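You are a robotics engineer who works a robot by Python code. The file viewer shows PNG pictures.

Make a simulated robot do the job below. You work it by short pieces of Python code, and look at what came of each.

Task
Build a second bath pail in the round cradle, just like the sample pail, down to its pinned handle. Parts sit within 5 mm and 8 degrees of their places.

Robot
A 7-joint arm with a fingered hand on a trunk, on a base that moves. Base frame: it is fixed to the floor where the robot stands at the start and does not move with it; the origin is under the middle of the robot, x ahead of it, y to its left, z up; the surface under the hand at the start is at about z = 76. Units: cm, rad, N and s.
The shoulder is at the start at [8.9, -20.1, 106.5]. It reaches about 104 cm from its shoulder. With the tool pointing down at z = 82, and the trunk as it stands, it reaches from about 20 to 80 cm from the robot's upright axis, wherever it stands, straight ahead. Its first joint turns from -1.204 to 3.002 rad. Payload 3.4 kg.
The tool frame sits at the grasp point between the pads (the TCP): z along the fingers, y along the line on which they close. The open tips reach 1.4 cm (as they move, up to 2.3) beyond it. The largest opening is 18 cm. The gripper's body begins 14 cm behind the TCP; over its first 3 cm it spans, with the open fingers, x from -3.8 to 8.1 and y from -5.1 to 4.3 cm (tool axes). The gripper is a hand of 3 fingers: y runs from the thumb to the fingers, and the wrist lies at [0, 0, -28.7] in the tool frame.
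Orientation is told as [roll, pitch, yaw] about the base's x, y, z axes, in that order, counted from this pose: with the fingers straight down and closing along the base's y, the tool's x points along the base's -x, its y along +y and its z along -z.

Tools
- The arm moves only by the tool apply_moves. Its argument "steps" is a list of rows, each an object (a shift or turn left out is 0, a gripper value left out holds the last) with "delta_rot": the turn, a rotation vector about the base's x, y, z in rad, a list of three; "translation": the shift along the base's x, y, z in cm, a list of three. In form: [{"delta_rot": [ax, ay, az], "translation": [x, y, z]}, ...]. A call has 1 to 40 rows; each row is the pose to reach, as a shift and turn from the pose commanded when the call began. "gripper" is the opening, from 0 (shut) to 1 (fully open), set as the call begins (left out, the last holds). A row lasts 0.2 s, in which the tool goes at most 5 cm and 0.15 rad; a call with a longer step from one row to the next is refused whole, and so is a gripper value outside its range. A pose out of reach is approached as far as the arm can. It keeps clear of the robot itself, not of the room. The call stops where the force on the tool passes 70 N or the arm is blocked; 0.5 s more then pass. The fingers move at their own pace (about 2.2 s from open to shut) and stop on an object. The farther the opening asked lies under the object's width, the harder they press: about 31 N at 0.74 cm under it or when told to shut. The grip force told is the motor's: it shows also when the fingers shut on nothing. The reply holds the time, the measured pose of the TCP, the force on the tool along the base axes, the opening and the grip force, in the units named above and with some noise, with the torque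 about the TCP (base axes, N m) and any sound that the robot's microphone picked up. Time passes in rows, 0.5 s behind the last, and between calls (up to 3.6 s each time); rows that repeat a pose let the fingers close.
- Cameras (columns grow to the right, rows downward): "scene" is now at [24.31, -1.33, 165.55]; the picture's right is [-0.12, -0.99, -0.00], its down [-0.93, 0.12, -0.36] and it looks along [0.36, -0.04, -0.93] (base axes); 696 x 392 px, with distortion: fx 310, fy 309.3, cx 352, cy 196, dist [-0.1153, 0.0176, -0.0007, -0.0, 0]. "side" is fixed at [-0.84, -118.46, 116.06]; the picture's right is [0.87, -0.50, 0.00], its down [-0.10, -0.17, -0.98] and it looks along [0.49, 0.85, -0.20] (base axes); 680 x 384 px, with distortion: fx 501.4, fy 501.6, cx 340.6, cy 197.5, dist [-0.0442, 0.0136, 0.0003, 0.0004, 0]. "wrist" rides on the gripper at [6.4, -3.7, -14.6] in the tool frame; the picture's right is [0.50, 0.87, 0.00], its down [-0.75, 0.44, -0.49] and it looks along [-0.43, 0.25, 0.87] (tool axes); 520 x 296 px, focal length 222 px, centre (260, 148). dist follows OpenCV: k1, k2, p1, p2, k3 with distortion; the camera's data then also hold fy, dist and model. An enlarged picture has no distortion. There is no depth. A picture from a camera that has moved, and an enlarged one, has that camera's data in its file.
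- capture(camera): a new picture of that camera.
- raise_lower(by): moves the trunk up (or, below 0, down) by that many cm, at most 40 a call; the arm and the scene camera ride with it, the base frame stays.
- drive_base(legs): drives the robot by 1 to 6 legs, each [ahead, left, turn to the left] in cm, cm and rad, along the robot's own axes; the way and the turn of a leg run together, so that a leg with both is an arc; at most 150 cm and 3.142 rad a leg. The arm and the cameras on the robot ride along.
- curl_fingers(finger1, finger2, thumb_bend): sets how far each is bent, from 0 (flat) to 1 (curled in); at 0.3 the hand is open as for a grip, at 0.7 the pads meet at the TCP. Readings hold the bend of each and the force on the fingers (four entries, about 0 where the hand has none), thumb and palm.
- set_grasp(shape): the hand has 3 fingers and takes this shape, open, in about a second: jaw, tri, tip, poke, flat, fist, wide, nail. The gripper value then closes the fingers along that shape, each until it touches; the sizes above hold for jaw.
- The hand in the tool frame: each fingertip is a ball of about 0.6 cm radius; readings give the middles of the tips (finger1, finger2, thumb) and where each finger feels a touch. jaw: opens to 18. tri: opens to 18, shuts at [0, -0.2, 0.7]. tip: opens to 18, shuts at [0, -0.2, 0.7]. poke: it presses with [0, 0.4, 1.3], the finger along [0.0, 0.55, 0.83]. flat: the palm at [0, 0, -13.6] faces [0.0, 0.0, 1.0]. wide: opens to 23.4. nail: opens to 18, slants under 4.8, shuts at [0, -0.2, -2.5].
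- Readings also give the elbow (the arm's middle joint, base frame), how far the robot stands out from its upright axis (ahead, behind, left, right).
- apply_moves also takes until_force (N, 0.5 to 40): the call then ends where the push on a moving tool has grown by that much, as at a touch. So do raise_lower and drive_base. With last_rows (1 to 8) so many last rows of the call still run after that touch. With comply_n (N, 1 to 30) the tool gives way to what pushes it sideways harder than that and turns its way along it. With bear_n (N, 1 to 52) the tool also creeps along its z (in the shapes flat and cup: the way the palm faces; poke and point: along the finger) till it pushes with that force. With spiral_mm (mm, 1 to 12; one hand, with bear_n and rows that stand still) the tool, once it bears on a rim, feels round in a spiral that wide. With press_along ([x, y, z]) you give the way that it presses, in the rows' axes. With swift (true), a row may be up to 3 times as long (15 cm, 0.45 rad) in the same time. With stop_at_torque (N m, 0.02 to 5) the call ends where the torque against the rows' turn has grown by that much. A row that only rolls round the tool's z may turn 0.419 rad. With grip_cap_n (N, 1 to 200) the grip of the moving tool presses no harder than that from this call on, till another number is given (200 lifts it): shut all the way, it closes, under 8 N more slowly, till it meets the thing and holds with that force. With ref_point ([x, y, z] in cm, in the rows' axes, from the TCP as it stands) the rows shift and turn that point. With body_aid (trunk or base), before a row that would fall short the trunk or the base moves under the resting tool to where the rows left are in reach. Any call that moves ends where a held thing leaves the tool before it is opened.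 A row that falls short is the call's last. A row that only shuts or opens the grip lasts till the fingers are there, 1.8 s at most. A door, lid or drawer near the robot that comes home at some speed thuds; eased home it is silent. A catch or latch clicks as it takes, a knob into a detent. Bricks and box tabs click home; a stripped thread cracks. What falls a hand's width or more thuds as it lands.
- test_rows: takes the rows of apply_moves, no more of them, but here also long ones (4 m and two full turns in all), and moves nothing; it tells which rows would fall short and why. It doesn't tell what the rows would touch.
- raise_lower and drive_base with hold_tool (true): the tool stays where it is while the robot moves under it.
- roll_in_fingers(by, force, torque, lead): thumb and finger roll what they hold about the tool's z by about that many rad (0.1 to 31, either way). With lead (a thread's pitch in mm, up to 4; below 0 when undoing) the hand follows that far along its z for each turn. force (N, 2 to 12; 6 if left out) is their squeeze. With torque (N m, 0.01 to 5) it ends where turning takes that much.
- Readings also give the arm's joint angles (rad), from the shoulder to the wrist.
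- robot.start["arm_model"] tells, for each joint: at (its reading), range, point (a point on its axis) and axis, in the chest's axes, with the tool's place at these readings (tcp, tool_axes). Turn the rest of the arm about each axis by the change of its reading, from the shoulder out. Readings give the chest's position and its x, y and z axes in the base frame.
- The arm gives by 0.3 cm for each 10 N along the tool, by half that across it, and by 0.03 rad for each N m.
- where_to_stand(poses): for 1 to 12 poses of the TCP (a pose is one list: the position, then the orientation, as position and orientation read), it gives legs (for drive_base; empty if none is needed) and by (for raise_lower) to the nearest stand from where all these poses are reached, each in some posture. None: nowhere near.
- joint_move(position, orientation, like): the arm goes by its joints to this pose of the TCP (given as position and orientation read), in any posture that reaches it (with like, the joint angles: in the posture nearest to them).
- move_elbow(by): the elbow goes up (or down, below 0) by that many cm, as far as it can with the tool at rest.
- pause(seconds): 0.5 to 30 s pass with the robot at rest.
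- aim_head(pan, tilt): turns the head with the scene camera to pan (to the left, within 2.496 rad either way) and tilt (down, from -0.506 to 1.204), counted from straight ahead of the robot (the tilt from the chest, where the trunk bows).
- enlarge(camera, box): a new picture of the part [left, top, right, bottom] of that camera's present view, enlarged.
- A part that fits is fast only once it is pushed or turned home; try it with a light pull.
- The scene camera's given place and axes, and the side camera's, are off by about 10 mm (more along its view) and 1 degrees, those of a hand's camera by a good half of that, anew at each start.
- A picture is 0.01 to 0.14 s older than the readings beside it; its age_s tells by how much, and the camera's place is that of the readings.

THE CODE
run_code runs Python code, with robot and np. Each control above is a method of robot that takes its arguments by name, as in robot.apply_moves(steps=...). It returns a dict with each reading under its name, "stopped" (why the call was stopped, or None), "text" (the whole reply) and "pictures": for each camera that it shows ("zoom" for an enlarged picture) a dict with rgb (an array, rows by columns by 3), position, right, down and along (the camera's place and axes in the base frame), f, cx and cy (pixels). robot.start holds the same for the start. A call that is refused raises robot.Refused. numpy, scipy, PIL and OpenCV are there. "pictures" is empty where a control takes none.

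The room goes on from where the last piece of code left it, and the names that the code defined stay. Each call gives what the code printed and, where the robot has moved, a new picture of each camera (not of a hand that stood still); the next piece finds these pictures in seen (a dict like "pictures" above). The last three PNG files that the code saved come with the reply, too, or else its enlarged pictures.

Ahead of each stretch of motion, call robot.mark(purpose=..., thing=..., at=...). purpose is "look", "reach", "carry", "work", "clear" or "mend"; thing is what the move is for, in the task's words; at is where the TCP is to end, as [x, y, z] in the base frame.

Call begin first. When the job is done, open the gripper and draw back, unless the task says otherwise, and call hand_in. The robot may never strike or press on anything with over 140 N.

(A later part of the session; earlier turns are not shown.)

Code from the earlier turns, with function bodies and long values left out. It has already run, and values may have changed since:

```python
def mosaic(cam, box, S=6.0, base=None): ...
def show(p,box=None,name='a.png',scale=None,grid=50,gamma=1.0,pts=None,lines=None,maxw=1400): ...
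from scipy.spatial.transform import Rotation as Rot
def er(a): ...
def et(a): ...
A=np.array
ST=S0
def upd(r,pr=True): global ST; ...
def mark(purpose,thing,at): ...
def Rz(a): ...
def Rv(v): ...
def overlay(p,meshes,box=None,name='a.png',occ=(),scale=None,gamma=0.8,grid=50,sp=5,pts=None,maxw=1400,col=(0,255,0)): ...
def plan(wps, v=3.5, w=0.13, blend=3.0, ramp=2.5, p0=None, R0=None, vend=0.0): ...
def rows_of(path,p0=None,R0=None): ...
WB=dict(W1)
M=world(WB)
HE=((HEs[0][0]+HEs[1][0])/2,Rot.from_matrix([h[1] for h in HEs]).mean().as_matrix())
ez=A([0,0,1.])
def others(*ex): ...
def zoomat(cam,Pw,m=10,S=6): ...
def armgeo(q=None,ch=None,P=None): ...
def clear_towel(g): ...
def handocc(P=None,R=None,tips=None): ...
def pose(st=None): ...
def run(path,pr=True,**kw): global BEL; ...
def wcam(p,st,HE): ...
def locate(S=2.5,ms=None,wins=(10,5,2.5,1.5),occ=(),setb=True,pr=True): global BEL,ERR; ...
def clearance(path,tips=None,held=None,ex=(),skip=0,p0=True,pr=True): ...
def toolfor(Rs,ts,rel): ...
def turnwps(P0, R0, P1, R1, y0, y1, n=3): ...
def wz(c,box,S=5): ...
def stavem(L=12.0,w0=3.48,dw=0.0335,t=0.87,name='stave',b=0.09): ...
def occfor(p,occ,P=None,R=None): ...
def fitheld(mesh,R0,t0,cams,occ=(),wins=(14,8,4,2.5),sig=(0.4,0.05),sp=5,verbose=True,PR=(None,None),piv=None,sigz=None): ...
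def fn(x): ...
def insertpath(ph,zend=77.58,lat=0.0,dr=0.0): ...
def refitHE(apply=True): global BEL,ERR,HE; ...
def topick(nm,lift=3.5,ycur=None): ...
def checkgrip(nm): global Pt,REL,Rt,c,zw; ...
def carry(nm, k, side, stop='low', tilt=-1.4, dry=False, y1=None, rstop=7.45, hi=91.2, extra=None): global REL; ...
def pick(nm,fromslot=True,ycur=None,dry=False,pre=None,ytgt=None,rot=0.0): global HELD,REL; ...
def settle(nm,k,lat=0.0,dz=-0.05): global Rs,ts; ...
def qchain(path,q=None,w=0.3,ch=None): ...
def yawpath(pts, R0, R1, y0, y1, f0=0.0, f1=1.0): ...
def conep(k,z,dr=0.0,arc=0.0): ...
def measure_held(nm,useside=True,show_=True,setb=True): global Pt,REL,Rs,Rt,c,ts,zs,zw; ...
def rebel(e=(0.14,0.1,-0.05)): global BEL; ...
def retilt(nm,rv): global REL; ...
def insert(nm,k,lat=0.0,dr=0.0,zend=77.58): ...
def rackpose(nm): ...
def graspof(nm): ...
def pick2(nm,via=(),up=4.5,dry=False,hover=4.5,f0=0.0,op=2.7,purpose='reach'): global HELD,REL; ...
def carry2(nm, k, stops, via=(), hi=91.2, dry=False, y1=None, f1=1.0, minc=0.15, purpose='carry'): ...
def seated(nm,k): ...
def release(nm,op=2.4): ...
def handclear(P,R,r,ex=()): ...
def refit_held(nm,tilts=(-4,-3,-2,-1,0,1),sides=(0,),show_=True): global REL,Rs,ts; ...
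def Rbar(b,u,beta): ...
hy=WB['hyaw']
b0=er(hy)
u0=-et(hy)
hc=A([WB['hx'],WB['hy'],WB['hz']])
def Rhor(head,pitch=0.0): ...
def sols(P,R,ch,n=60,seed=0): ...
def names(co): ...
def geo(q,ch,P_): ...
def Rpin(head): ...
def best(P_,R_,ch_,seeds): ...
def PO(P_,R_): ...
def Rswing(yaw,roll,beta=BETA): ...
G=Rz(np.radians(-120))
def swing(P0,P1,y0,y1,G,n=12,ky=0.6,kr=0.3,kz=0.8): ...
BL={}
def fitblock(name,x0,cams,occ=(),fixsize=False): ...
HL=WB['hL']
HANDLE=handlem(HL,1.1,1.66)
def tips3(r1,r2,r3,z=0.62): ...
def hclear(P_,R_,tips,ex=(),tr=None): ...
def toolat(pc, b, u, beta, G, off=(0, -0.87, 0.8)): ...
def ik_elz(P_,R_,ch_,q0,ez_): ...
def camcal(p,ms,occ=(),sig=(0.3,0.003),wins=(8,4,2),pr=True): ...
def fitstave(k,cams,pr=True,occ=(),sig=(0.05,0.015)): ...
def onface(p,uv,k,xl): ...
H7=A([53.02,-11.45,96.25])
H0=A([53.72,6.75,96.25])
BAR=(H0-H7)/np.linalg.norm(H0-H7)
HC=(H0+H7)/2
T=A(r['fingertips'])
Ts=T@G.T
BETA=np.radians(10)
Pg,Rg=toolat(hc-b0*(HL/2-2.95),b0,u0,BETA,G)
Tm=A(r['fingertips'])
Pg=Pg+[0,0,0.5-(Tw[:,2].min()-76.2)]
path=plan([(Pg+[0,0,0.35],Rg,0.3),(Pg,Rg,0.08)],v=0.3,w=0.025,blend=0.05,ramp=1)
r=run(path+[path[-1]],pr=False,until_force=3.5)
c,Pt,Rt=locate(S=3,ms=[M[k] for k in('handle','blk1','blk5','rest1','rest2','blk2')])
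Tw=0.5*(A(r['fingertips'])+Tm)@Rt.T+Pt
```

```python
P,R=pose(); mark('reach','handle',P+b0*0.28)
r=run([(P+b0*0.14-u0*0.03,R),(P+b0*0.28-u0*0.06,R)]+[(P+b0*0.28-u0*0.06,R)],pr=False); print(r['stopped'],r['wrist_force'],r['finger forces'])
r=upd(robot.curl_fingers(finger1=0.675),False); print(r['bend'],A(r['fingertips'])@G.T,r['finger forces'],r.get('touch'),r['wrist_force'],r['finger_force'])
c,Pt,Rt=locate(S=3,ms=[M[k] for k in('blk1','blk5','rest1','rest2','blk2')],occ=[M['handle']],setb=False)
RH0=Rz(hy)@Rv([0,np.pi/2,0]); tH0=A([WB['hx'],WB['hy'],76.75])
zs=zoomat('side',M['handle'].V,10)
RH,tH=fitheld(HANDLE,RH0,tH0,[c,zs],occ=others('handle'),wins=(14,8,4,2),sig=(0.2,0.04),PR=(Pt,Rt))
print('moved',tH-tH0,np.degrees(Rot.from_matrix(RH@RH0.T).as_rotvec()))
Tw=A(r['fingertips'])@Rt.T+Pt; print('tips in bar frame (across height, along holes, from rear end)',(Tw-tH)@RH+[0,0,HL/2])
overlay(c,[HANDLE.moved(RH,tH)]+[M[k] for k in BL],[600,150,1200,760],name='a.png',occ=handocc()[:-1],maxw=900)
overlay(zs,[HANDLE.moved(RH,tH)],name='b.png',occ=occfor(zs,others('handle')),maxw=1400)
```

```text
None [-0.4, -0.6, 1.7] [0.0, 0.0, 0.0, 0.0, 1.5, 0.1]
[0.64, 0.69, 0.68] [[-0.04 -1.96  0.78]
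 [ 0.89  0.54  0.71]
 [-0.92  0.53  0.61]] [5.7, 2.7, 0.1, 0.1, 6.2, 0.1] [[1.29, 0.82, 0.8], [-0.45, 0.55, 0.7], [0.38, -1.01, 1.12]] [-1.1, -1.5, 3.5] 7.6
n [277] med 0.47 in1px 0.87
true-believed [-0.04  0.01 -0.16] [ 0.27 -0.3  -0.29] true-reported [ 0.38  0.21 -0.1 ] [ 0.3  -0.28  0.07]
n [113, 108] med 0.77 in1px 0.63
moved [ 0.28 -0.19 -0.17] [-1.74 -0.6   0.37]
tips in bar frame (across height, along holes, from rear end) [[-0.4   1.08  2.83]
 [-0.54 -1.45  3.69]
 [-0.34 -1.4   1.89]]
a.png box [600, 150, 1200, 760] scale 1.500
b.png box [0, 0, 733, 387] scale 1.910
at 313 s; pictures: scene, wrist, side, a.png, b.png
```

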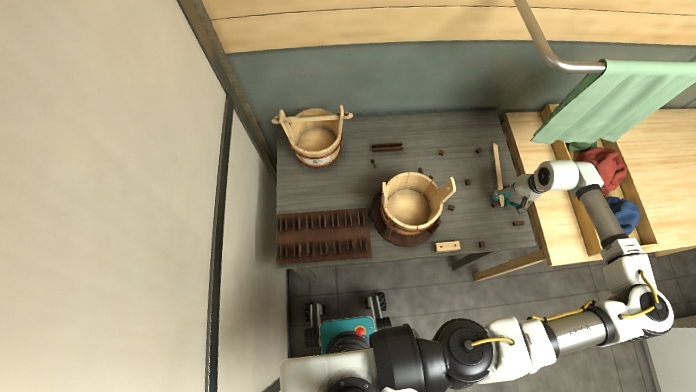

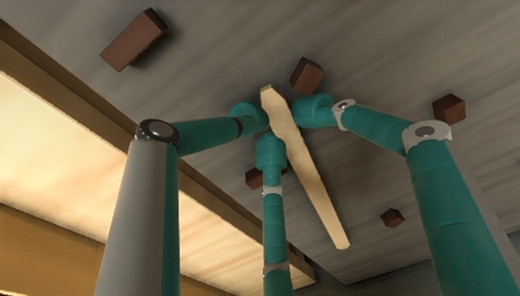

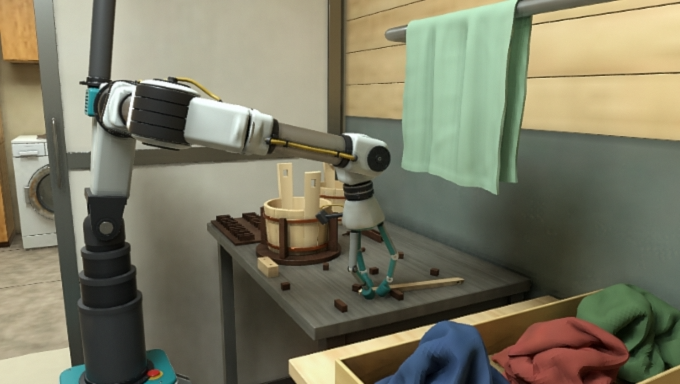

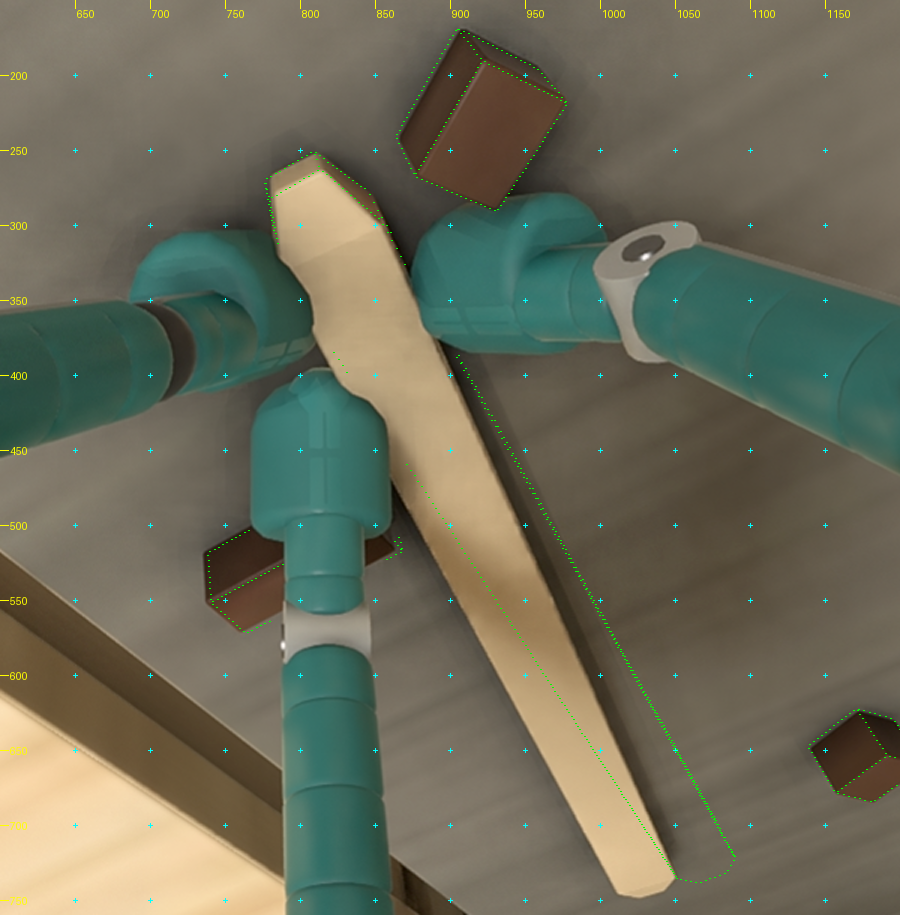

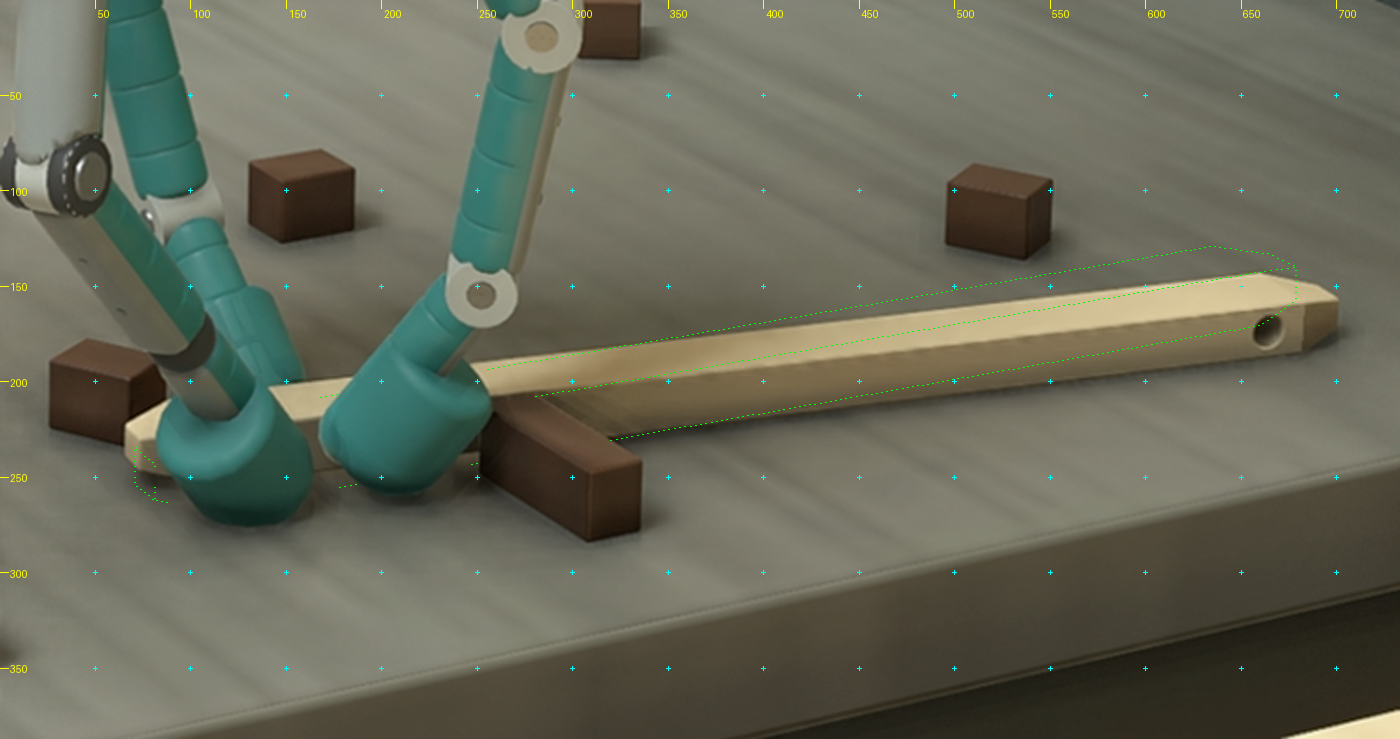

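```python
pv=tH0+RH0[:,2]*(-HL/2+3); Rg0=Rz(np.radians(-5))@RH0; tg0=pv+Rg0[:,2]*(HL/2-3)+[0,-0.2,0]
RH,tH=fitheld(HANDLE,Rg0,tg0,[c,zs],occ=others('handle'),wins=(14,8,4,2),sig=(0.2,0.04),PR=(Pt,Rt))
print('moved',tH-tH0,np.degrees(Rot.from_matrix(RH@RH0.T).as_rotvec()),'ends',tH-RH[:,2]*HL/2,tH+RH[:,2]*HL/2)
Tw=A(r['fingertips'])@Rt.T+Pt; print('tips in bar frame (down, along holes, from rear end)',(Tw-tH)@RH+[0,0,HL/2])
Tc=A(r['touch'])@Rt.T+Pt; print('touch',(Tc-tH)@RH+[0,0,HL/2])
overlay(c,[HANDLE.moved(RH,tH)]+[M[k] for k in BL],[600,150,1200,760],name='a.png',occ=handocc()[:-1],maxw=900)
overlay(zs,[HANDLE.moved(RH,tH)],name='b.png',occ=occfor(zs,others('handle')),maxw=1400)
print(ST['text'])
```

```text
n [307, 249] med 0.30 in1px 0.90
moved [-0.02 -0.97  0.05] [ 0.38  0.24 -3.97] ends [ 51.62 -35.78  76.86] [ 75.94 -40.63  76.73]
tips in bar frame (down, along holes, from rear end) [[ 0.05  1.18  2.91]
 [-0.19 -1.26  3.96]
 [ 0.04 -1.36  2.16]]
touch [[ 0.05  0.75  3.04]
 [-0.17 -0.85  3.74]
 [ 0.57 -1.01  2.09]]
a.png box [600, 150, 1200, 760] scale 1.500
b.png box [0, 0, 733, 387] scale 1.910
clock: 313.4
position: [53.96, -37.33, 77.67]
orientation: [0.152, -0.089, -1.191]
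wrist_force: [-1.1, -1.5, 3.5]
mean force: [-1.01, -0.16, 4.03]
moment: [0.0, 0.03, -0.05]
grip_width: 1.15
finger_force: 7.6
shape: fingers
bend: [0.64, 0.69, 0.68]
finger forces: [5.7, 2.7, 0.1, 0.1, 6.2, 0.1]
fingertips: [[1.72, 0.95, 0.78], [-0.91, 0.5, 0.71], [0.0, -1.06, 0.61]]
touch: [[1.29, 0.82, 0.8], [-0.45, 0.55, 0.7], [0.38, -1.01, 1.12]]
joint angles: [1.37, 1.651, -1.464, 1.574, -1.566, 1.173, 2.686]
elbow: [13.91, -36.76, 113.94]
trunk travel left (down, up): [-24.7, 29.5]
robot x, y, heading: [7.68, 22.01, 0.002]
stands out: [50.2, 27.6, 25.1, 69.4]
chest position: [11.86, 21.27, 113.94]
chest axes: [[0.9917, 0.0036, -0.1287], [-0.0028, 1.0, 0.0063], [0.1287, -0.0059, 0.9917]]
head pan, tilt: [-0.124, 1.196]
at 313 s; pictures: a.png, b.png
```

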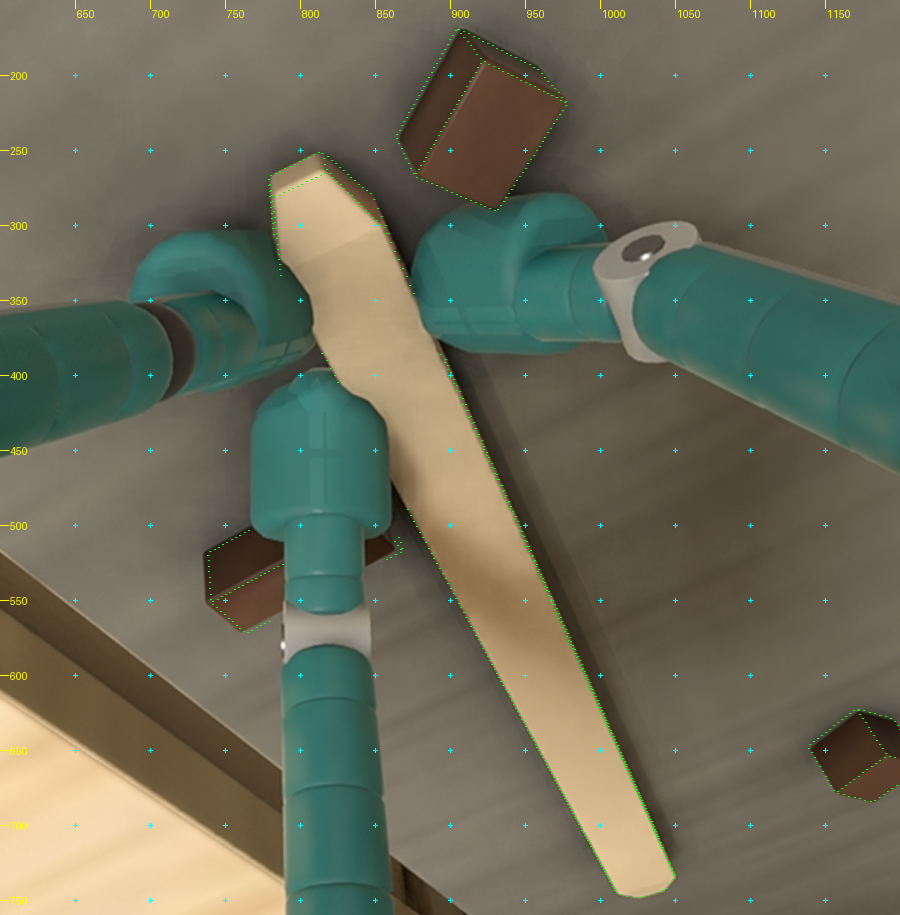

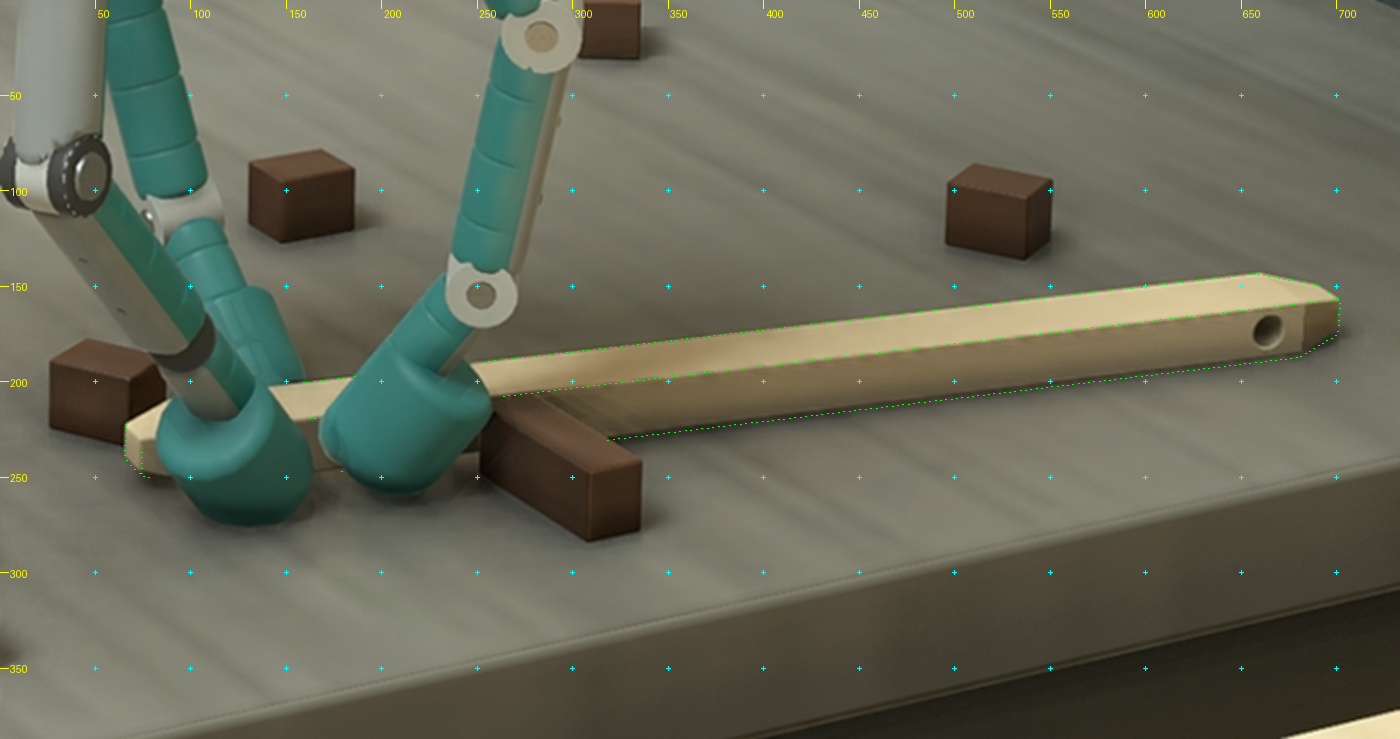

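```python
BEL=(Pt,Rt); P,R=pose(); mark('reach','handle',P+[0,0,0.15])
r=run([(P+[0,0,0.15],R)],pr=False,grip_cap_n=30); print(r['finger forces'],r['finger_force'],r['wrist_force'])
r=upd(robot.curl_fingers(finger1=0.75,finger2=0.72,thumb_bend=0.72),False); print(r['bend'],A(r['fingertips'])@G.T,r['finger forces'],r.get('touch'),r['wrist_force'],r['finger_force'])
def barfit(cams,R0_,t0_,wins=(14,8,4,2),sig=(0.2,0.04),ex=('handle',)):
    global RH,tH
    RH,tH=fitheld(HANDLE,R0_,t0_,cams,occ=others(*ex),wins=wins,sig=sig,PR=(Pt,Rt),piv=[0,0,-HL/2+3])
    print('ends',tH-RH[:,2]*HL/2,tH+RH[:,2]*HL/2)
c,Pt,Rt=locate(S=3,ms=[M[k] for k in('blk1','blk5','rest1','rest2','blk2')],occ=[M['handle']],setb=False)
show(c,[600,150,1200,790],name='a.png',maxw=900); zs=zoomat('side',M['handle'].V,14); overlay(zs,[HANDLE.moved(RH,tH)],name='b.png',occ=occfor(zs,others('handle')),maxw=1400)
```

```text
[10.5, 4.6, 0.1, 0.0, 5.6, 0.1] 10.1 [0.3, 0.1, -0.4]
[0.64, 0.71, 0.7] [[ 0.15 -2.    0.85]
 [ 0.22  0.46  0.51]
 [-0.57  0.31  0.68]] [12.7, 10.3, 0.0, 0.0, 11.4, 0.0] [[1.22, 0.85, 0.83], [-0.18, -0.02, 0.5], [0.14, -0.37, 0.67]] [0.5, -0.4, 1.1] 16.8
n [293] med 0.53 in1px 0.80
true-believed [-0.01 -0.   -0.03] [0.1  0.09 0.05] true-reported [ 0.29  0.06 -0.01] [ 0.55 -0.26  0.25]
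a.png box [600, 150, 1200, 790] scale 1.500
b.png box [0, 0, 781, 387] scale 1.793
at 316 s; pictures: scene, wrist, side, a.png, b.png
```

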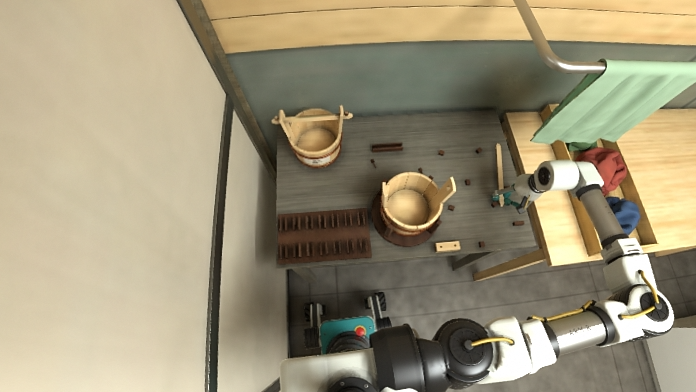

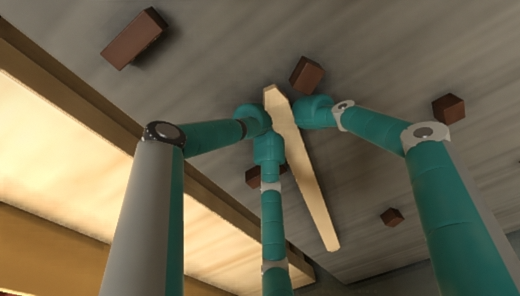

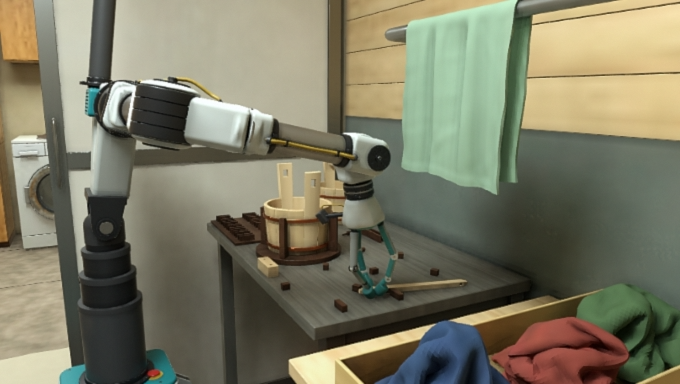

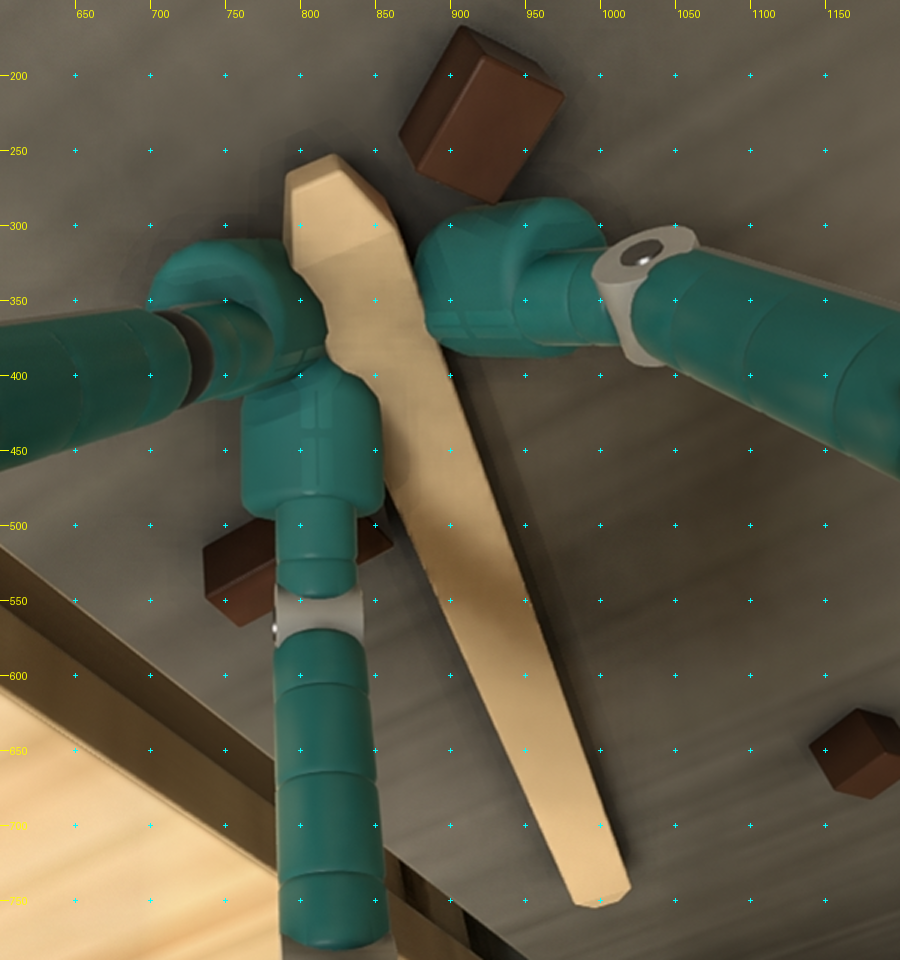

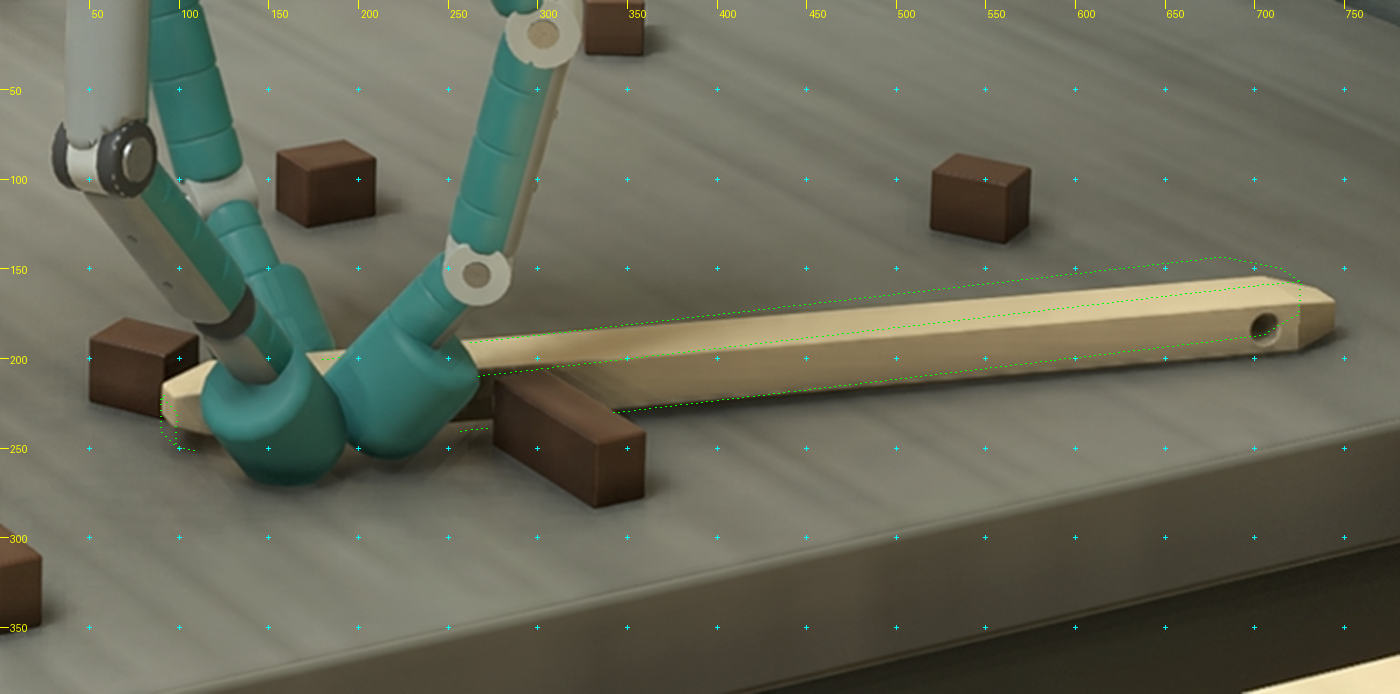

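```python
pv=tH+RH[:,2]*(-HL/2+3); Rg0=Rv([0,0.01,0])@Rz(np.radians(-3.5))@RH; tg0=pv+Rg0[:,2]*(HL/2-3)+[0,0.1,0.2]
barfit([c,zs],Rg0,tg0); print(np.degrees(Rot.from_matrix(RH@RH0.T).as_rotvec()))
Tw=A(ST['fingertips'])@Rt.T+Pt; print('tips in bar frame (down, along holes, from rear end)',(Tw-tH)@RH+[0,0,HL/2])
overlay(c,[HANDLE.moved(RH,tH)],[600,150,1200,790],name='a.png',occ=handocc()[:-1],maxw=800)
RELH=(Rt.T@RH,Rt.T@(tH-Pt)); BEL=(Pt,Rt)
def barpose(b,u,centre): return np.stack([np.cross(-u,b),-u,b],1),A(centre,float)   # local y points away from the countersunk face
print(RH,barpose(b0,u0,hc)[0])
def toolbar(s,dx=0,dz=0,b=None):
    # s: where the front tip is along the line of the holes, from the pail's axis
    return toolfor(*barpose(BAR,ez,HC+BAR*(s-HL/2)+np.cross(BAR,ez)*dx+ez*dz),RELH)
for s in (9.5,10,10.3,10.6,11): print(s,hclear(*toolbar(s),ST['fingertips'],ex=('handle',)))
```

```text
n [216, 246] med 0.16 in1px 0.90
ends [ 51.73 -35.58  77.07] [ 75.7  -41.91  76.74]
[-0.56  0.89 -7.46]
tips in bar frame (down, along holes, from rear end) [[ 0.13  1.2   2.96]
 [-0.18 -1.25  3.27]
 [ 0.14 -1.18  2.51]]
a.png box [600, 150, 1200, 790] scale 1.333
[[-0.02  0.26  0.97]
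 [-0.01  0.97 -0.26]
 [-1.   -0.01 -0.01]] [[ 0.    0.13  0.99]
 [ 0.    0.99 -0.13]
 [-1.    0.    0.  ]]
9.5 (np.float64(0.23), 'S7', np.float64(13.95))
10 (np.float64(-0.17), 'S7', np.float64(13.95))
10.3 (np.float64(-0.3), 'S7', np.float64(13.95))
10.6 (np.float64(-0.5), 'S7', np.float64(13.95))
11 (np.float64(-0.53), 'S7', np.float64(13.95))
at 316 s; pictures: a.png
```

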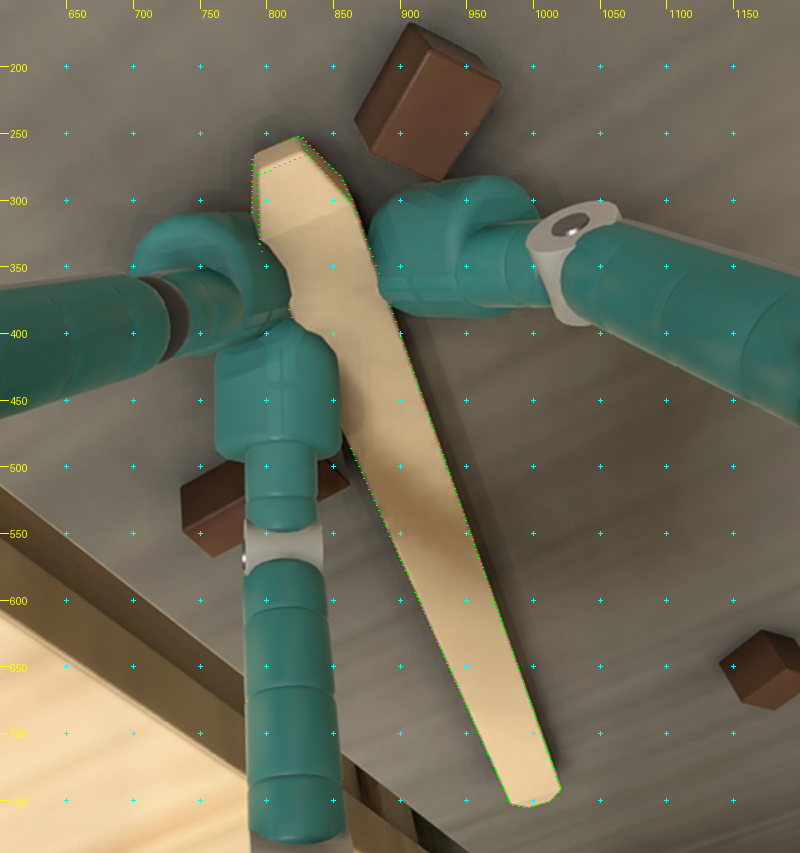

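```python
def barswing(n=12,ky=1.0,kr=0.0,kz=0.8,s=-11.5,lift=3.5):
    P,R=pose(); Rb0=R@RELH[0]; tb0=P+R@RELH[1]; p0=tb0+Rb0[:,2]*(-HL/2+3)+[0,0,lift]; y0=np.arctan2(Rb0[1,2],Rb0[0,2]); y1=np.arctan2(BAR[1],BAR[0])
    p1=HC+BAR*(s-HL+3); out=[(P+[0,0,1.5],R,1.0),(P+[0,0,lift],R,1.6)]
    for t in np.arange(1,n+1)/n:
        a=np.clip(t/ky,0,1); r_=np.clip((t-kr)/(1-kr),0,1)*np.pi/2; zt=1-(1-np.clip(t/kz,0,1))**1.5; yw=y0+(y1-y0)*a
        b=er(yw); u=-et(yw)*np.cos(r_)+ez*np.sin(r_); p=p0+(p1-p0)*A([t,t,zt])
        out.append(toolfor(*barpose(b,u,p+b*(HL/2-3)),RELH))
    return out
w2=barswing(); w3=[toolbar(s) for s in(-8,-4,0,4,8,10.2)]
pth=plan(w2,v=2.5,w=0.1,blend=1.5); print(len(pth))
t_=robot.test_rows(steps=rows_of([w[:2] for w in w2]+w3))['text']; print(t_)
full=pth+plan(w3,p0=pth[-1][0],R0=pth[-1][1],v=2); qq=qchain(full)
for i in list(range(0,len(full)-1,4))+[len(full)-1]: g=armgeo(qq[i][0],P=full[i][0]); print('  ',i,full[i][0],qq[i][0],round(qq[i][1],2),g['elbow'],clear_towel(g))
clearance(pth,held=HANDLE.moved(*RELH),ex=('handle',),skip=4);
print('tip path',np.array([p_+R_@(RELH[1]+RELH[0][:,2]*HL/2) for p_,R_ in pth[::3]]))
```

```text
29
every row is in reach
fingertips at the last pose, as now bent (base frame): [[52.8, -14.1, 95.1], [52.4, -13.8, 97.5], [52.7, -14.6, 97.5]]
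   0 [ 54.33 -37.13  77.95] [ 1.37  1.63 -1.46  1.55 -1.55  1.18  2.67] 0.0 [ 14.35 -37.1  113.63] [ 6.86 22.61]
   4 [ 54.27 -37.06  82.78] [ 1.43  1.65 -1.38  1.61 -1.63  1.32  2.63] 0.0 [ 13.74 -37.11 114.11] [ 7.   18.31]
   8 [ 54.04 -36.76  87.42] [ 1.47  1.68 -1.3   1.81 -1.84  1.42  2.48] 0.0 [ 12.66 -37.09 114.61] [ 7.9  15.35]
   12 [ 53.69 -36.4   91.38] [ 1.49  1.79 -1.26  2.04 -2.01  1.36  2.31] 0.0 [  8.64 -36.76 115.54] [13.2 17.9]
   16 [ 53.18 -36.06  94.56] [ 1.5   1.98 -1.31  2.22 -2.15  1.06  2.11] 0.0 [  1.32 -35.02 116.81] [20.46 24.59]
   20 [ 52.56 -35.8   96.71] [ 1.49  2.21 -1.45  2.26 -2.26  0.52  1.9 ] 0.0 [ -6.24 -31.41 118.08] [27.09 32.6 ]
   24 [ 51.9  -35.69  97.19] [ 1.44  2.27 -1.63  2.11 -2.44 -0.14  1.82] 0.0 [ -8.13 -30.05 119.1 ] [31.38 39.1 ]
   28 [ 51.44 -35.7   97.09] [ 1.52  2.21 -1.79  1.91 -2.57 -0.55  1.81] 0.0 [ -6.64 -31.34 116.51] [32.23 42.26]
   32 [ 51.64 -30.48  97.09] [ 1.58  2.25 -1.83  2.06 -2.53 -0.44  1.72] 0.0 [ -8.1  -30.5  115.21] [31.97 42.42]
   36 [ 51.93 -22.98  97.09] [ 1.74  2.3  -1.94  2.26 -2.48 -0.25  1.57] 0.0 [ -9.77 -29.26 111.45] [31.74 42.72]
   40 [ 52.22 -15.59  97.09] [ 1.97  2.37 -2.1   2.43 -2.49 -0.03  1.46] 0.0 [-10.6  -27.45 105.07] [32.66 43.02]
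   42 [ 52.28 -14.01  97.09] [ 2.03  2.38 -2.15  2.47 -2.5   0.02  1.44] 0.0 [-10.59 -26.93 103.44] [33.04 43.07]
clearance hand (np.float64(3.17), 'blk1', 4) held (np.float64(1.86), 'S7', 28) of 29 rows
tip path [[ 75.7  -41.91  77.  ]
 [ 75.78 -41.51  80.55]
 [ 76.07 -36.51  84.43]
 [ 75.28 -31.61  87.59]
 [ 73.44 -26.93  90.42]
 [ 70.62 -22.7   92.83]
 [ 66.95 -19.12  94.78]
 [ 62.59 -16.37  96.05]
 [ 57.74 -14.58  96.3 ]
 [ 53.34 -13.87  96.27]]
at 316 s; pictures: scene, wrist, side
```

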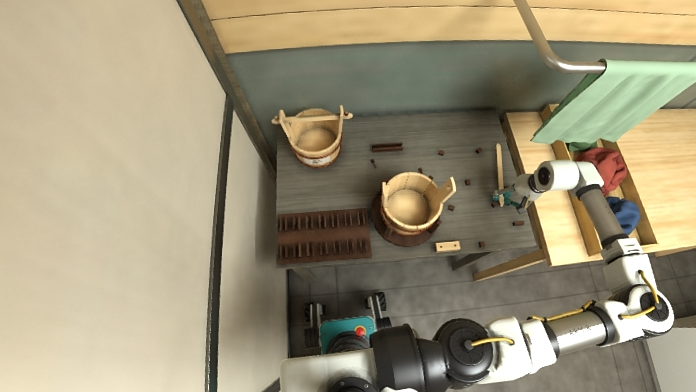

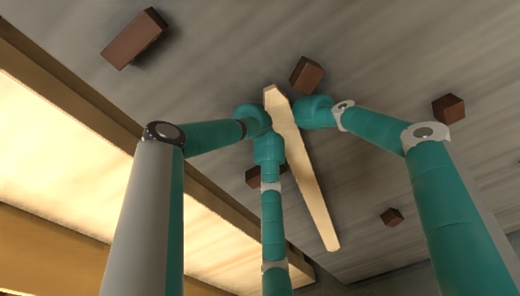

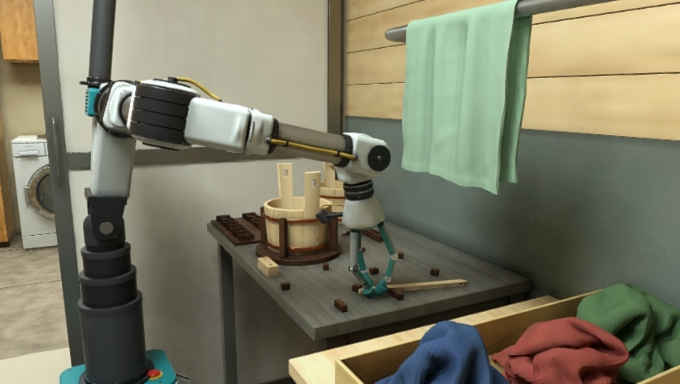

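```python
M.pop('handle'); mark('carry','handle',pth[-1][0])
r=run(pth+[pth[-1]],pr=True); print(A(r['fingertips'])@G.T,r.get('mean force'),r['moment'],r['chest position'])
P,R=pose(); m_=HANDLE.moved(R@RELH[0],P+R@RELH[1])
wr=wcam(mosaic('wrist',[0,0,520,296],S=2.5),ST,HE); overlay(wr,[m_,M['S7'],M['S0']],name='a.png',occ=handocc()[:-1],maxw=1300)
zs=zoomat('side',np.r_[m_.V,M['S7'].V[M['S7'].V[:,2]>95],M['S0'].V[M['S0'].V[:,2]>95]],25); overlay(zs,[m_,M['S7'],M['S0']],name='b.png',maxw=1300)
zc=zoomat('scene',np.r_[m_.V,M['S7'].V,M['S0'].V],10); overlay(zc,[m_,M['S7'],M['S0']],name='c.png',maxw=1300)
```

```text
t 316.4 stop stopped in row 2: the held thing left the tool; the commanded pose is now the measured one 
 pos [54.04, -37.19, 77.73] ori [0.15, -0.091, -1.193] F [0.3, -0.4, -0.2] M [0.01, 0.0, -0.04] w 0.9 gf 13.1 
 tips [[1.66, 1.13, 0.85], [-0.63, 0.02, 0.6], [0.02, -0.65, 0.68]] ff [11.0, 6.2, 0.1, 0.1, 10.0, 0.0] 
 q [1.37, 1.653, -1.459, 1.576, -1.567, 1.178, 2.688] elbow [13.91, -36.76, 113.94]
 extra {'touch': [[1.33, 0.84, 0.82], [-0.27, -0.02, 0.6], [0.16, -0.35, 0.68]], "joints allow a turn about the tool's z of": [0.175, -5.585], 'stopped in row 2': 'the held thing left the tool; the commanded pose is now the measured one'}
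belief reset from the readings
[[ 0.15 -2.    0.85]
 [ 0.33  0.54  0.6 ]
 [-0.57  0.31  0.68]] None [0.01, 0.0, -0.04] [11.9, 21.22, 113.94]
a.png box [0, 0, 1300, 740] scale 1.000
b.png box [0, 0, 1452, 1100] scale 0.895
c.png box [0, 0, 891, 598] scale 1.459
at 316 s; pictures: scene, wrist, side, a.png, b.png, c.png
```

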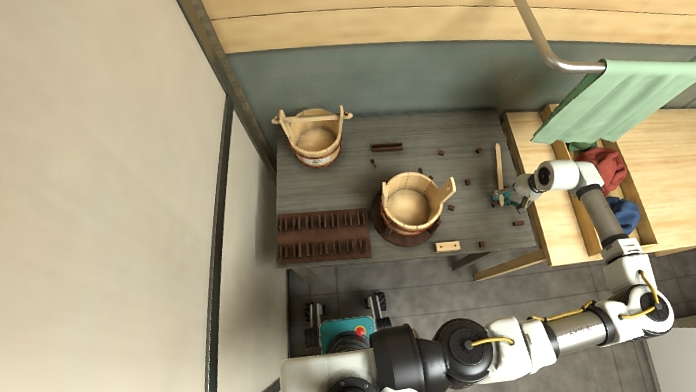

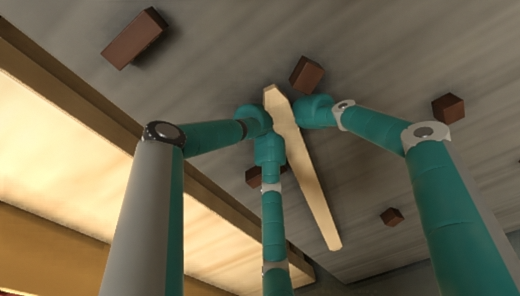

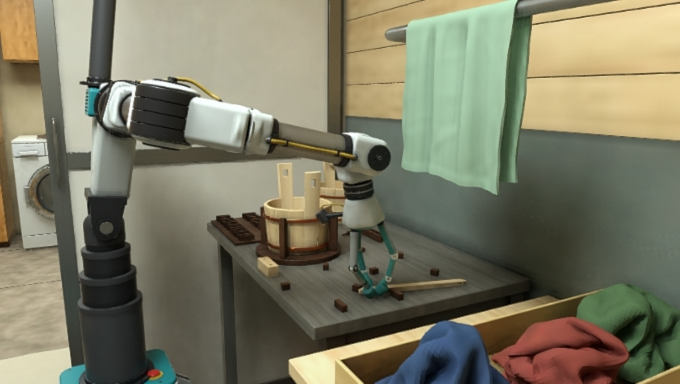

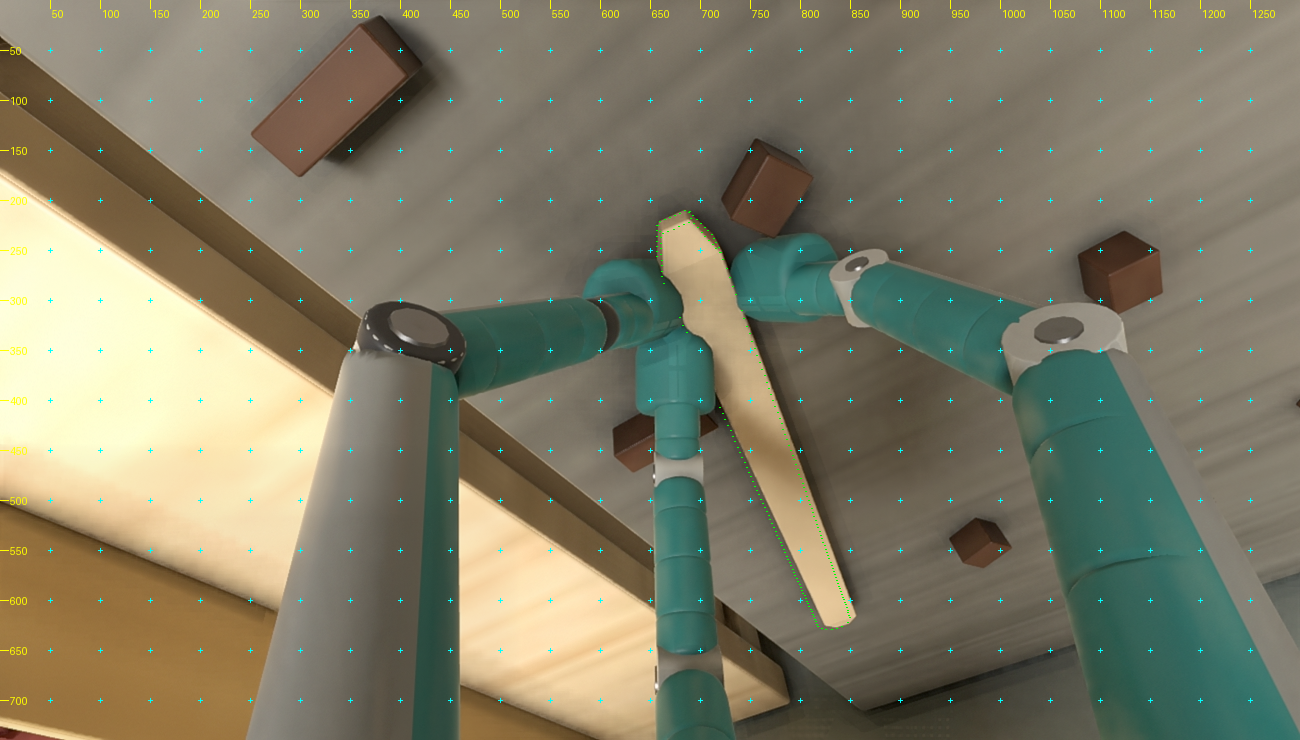

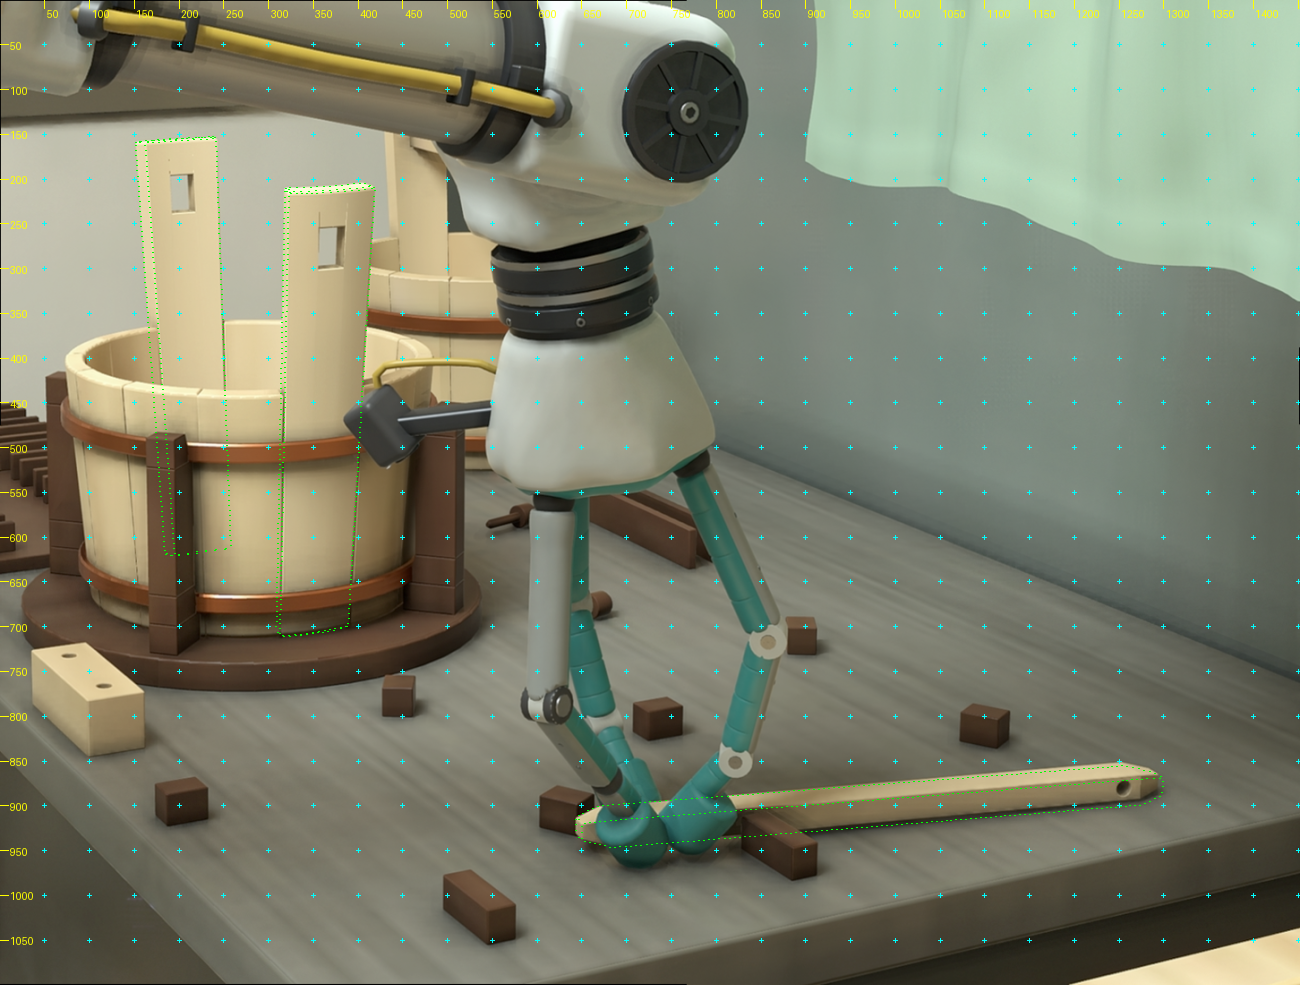

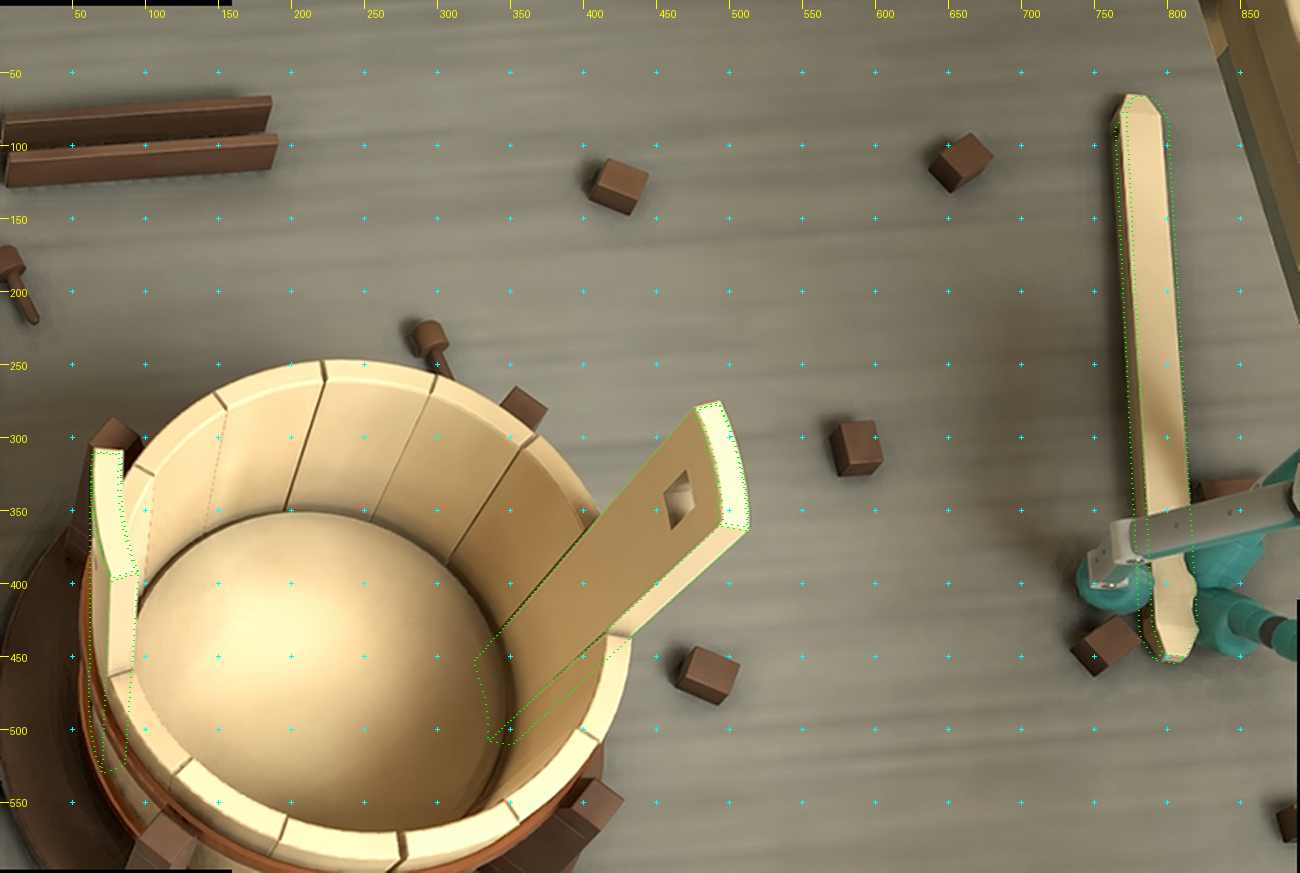

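```python
c,Pt,Rt=locate(S=3,ms=[M[k] for k in('blk1','blk5','rest1','rest2','blk2')],occ=[HANDLE.moved(RH,tH)],setb=True)
zs=zoomat('side',HANDLE.moved(RH,tH).V,14); barfit([c,zs],RH,tH,wins=(8,4,2)); RELH=(Rt.T@RH,Rt.T@(tH-Pt))
w2=barswing(); pth=plan(w2,v=2.5,w=0.1,blend=1.5)
mark('carry','handle',pth[-1][0])
r=run(pth+[pth[-1]],pr=True); print(A(r['fingertips'])@G.T,r.get('mean force'),r['moment'],r['chest position'])
def lookbar():
    global wr,zs,zc,m_
    P,R=pose(); m_=HANDLE.moved(R@RELH[0],P+R@RELH[1])
    wr=wcam(mosaic('wrist',[0,0,520,296],S=2.5),ST,HE); overlay(wr,[m_,M['S7'],M['S0']],name='a.png',occ=handocc()[:-1],maxw=1300)
    zs=zoomat('side',np.r_[m_.V,M['S7'].V[M['S7'].V[:,2]>95],M['S0'].V[M['S0'].V[:,2]>95]],25); overlay(zs,[m_,M['S7'],M['S0']],name='b.png',maxw=1300)
    zc=zoomat('scene',np.r_[m_.V,M['S7'].V,M['S0'].V],10); overlay(zc,[m_,M['S7'],M['S0']],name='c.png',maxw=1300)
if r['stopped'] is None: lookbar()
```

```text
n [290] med 0.48 in1px 0.83
true-believed [-0.04 -0.04 -0.  ] [ 0.44 -0.27  0.21] true-reported [0.29 0.06 0.  ] [ 0.44 -0.27  0.21]
n [212, 239] med 0.18 in1px 0.92
ends [ 51.73 -35.59  77.1 ] [ 75.77 -41.63  76.76]
t 317.3 stop stopped in row 3: the held thing left the tool; the commanded pose is now the measured one 
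 pos [54.03, -37.38, 77.85] ori [0.149, -0.089, -1.192] F [-0.2, 0.5, -1.2] M [0.0, -0.02, 0.01] w 0.89 gf 14.8 
 tips [[1.66, 1.13, 0.85], [-0.56, 0.1, 0.59], [0.02, -0.6, 0.55]] ff [11.5, 6.4, 0.0, 0.0, 11.3, 0.0] 
 q [1.367, 1.653, -1.454, 1.576, -1.567, 1.18, 2.688] elbow [13.91, -36.76, 113.94]
 extra {'touch': [[1.44, 0.85, 0.82], [-0.27, 0.08, 0.63], [0.11, -0.19, 0.56]], "joints allow a turn about the tool's z of": [0.175, -5.585], 'stopped in row 3': 'the held thing left the tool; the commanded pose is now the measured one'}
belief reset from the readings
[[ 0.15 -2.    0.85]
 [ 0.37  0.43  0.59]
 [-0.53  0.28  0.55]] None [0.0, -0.02, 0.01] [12.04, 21.31, 114.12]
at 317 s; pictures: scene, wrist, side, 1528_zoom.png, 1529_zoom.png, 1530_zoom.png
```

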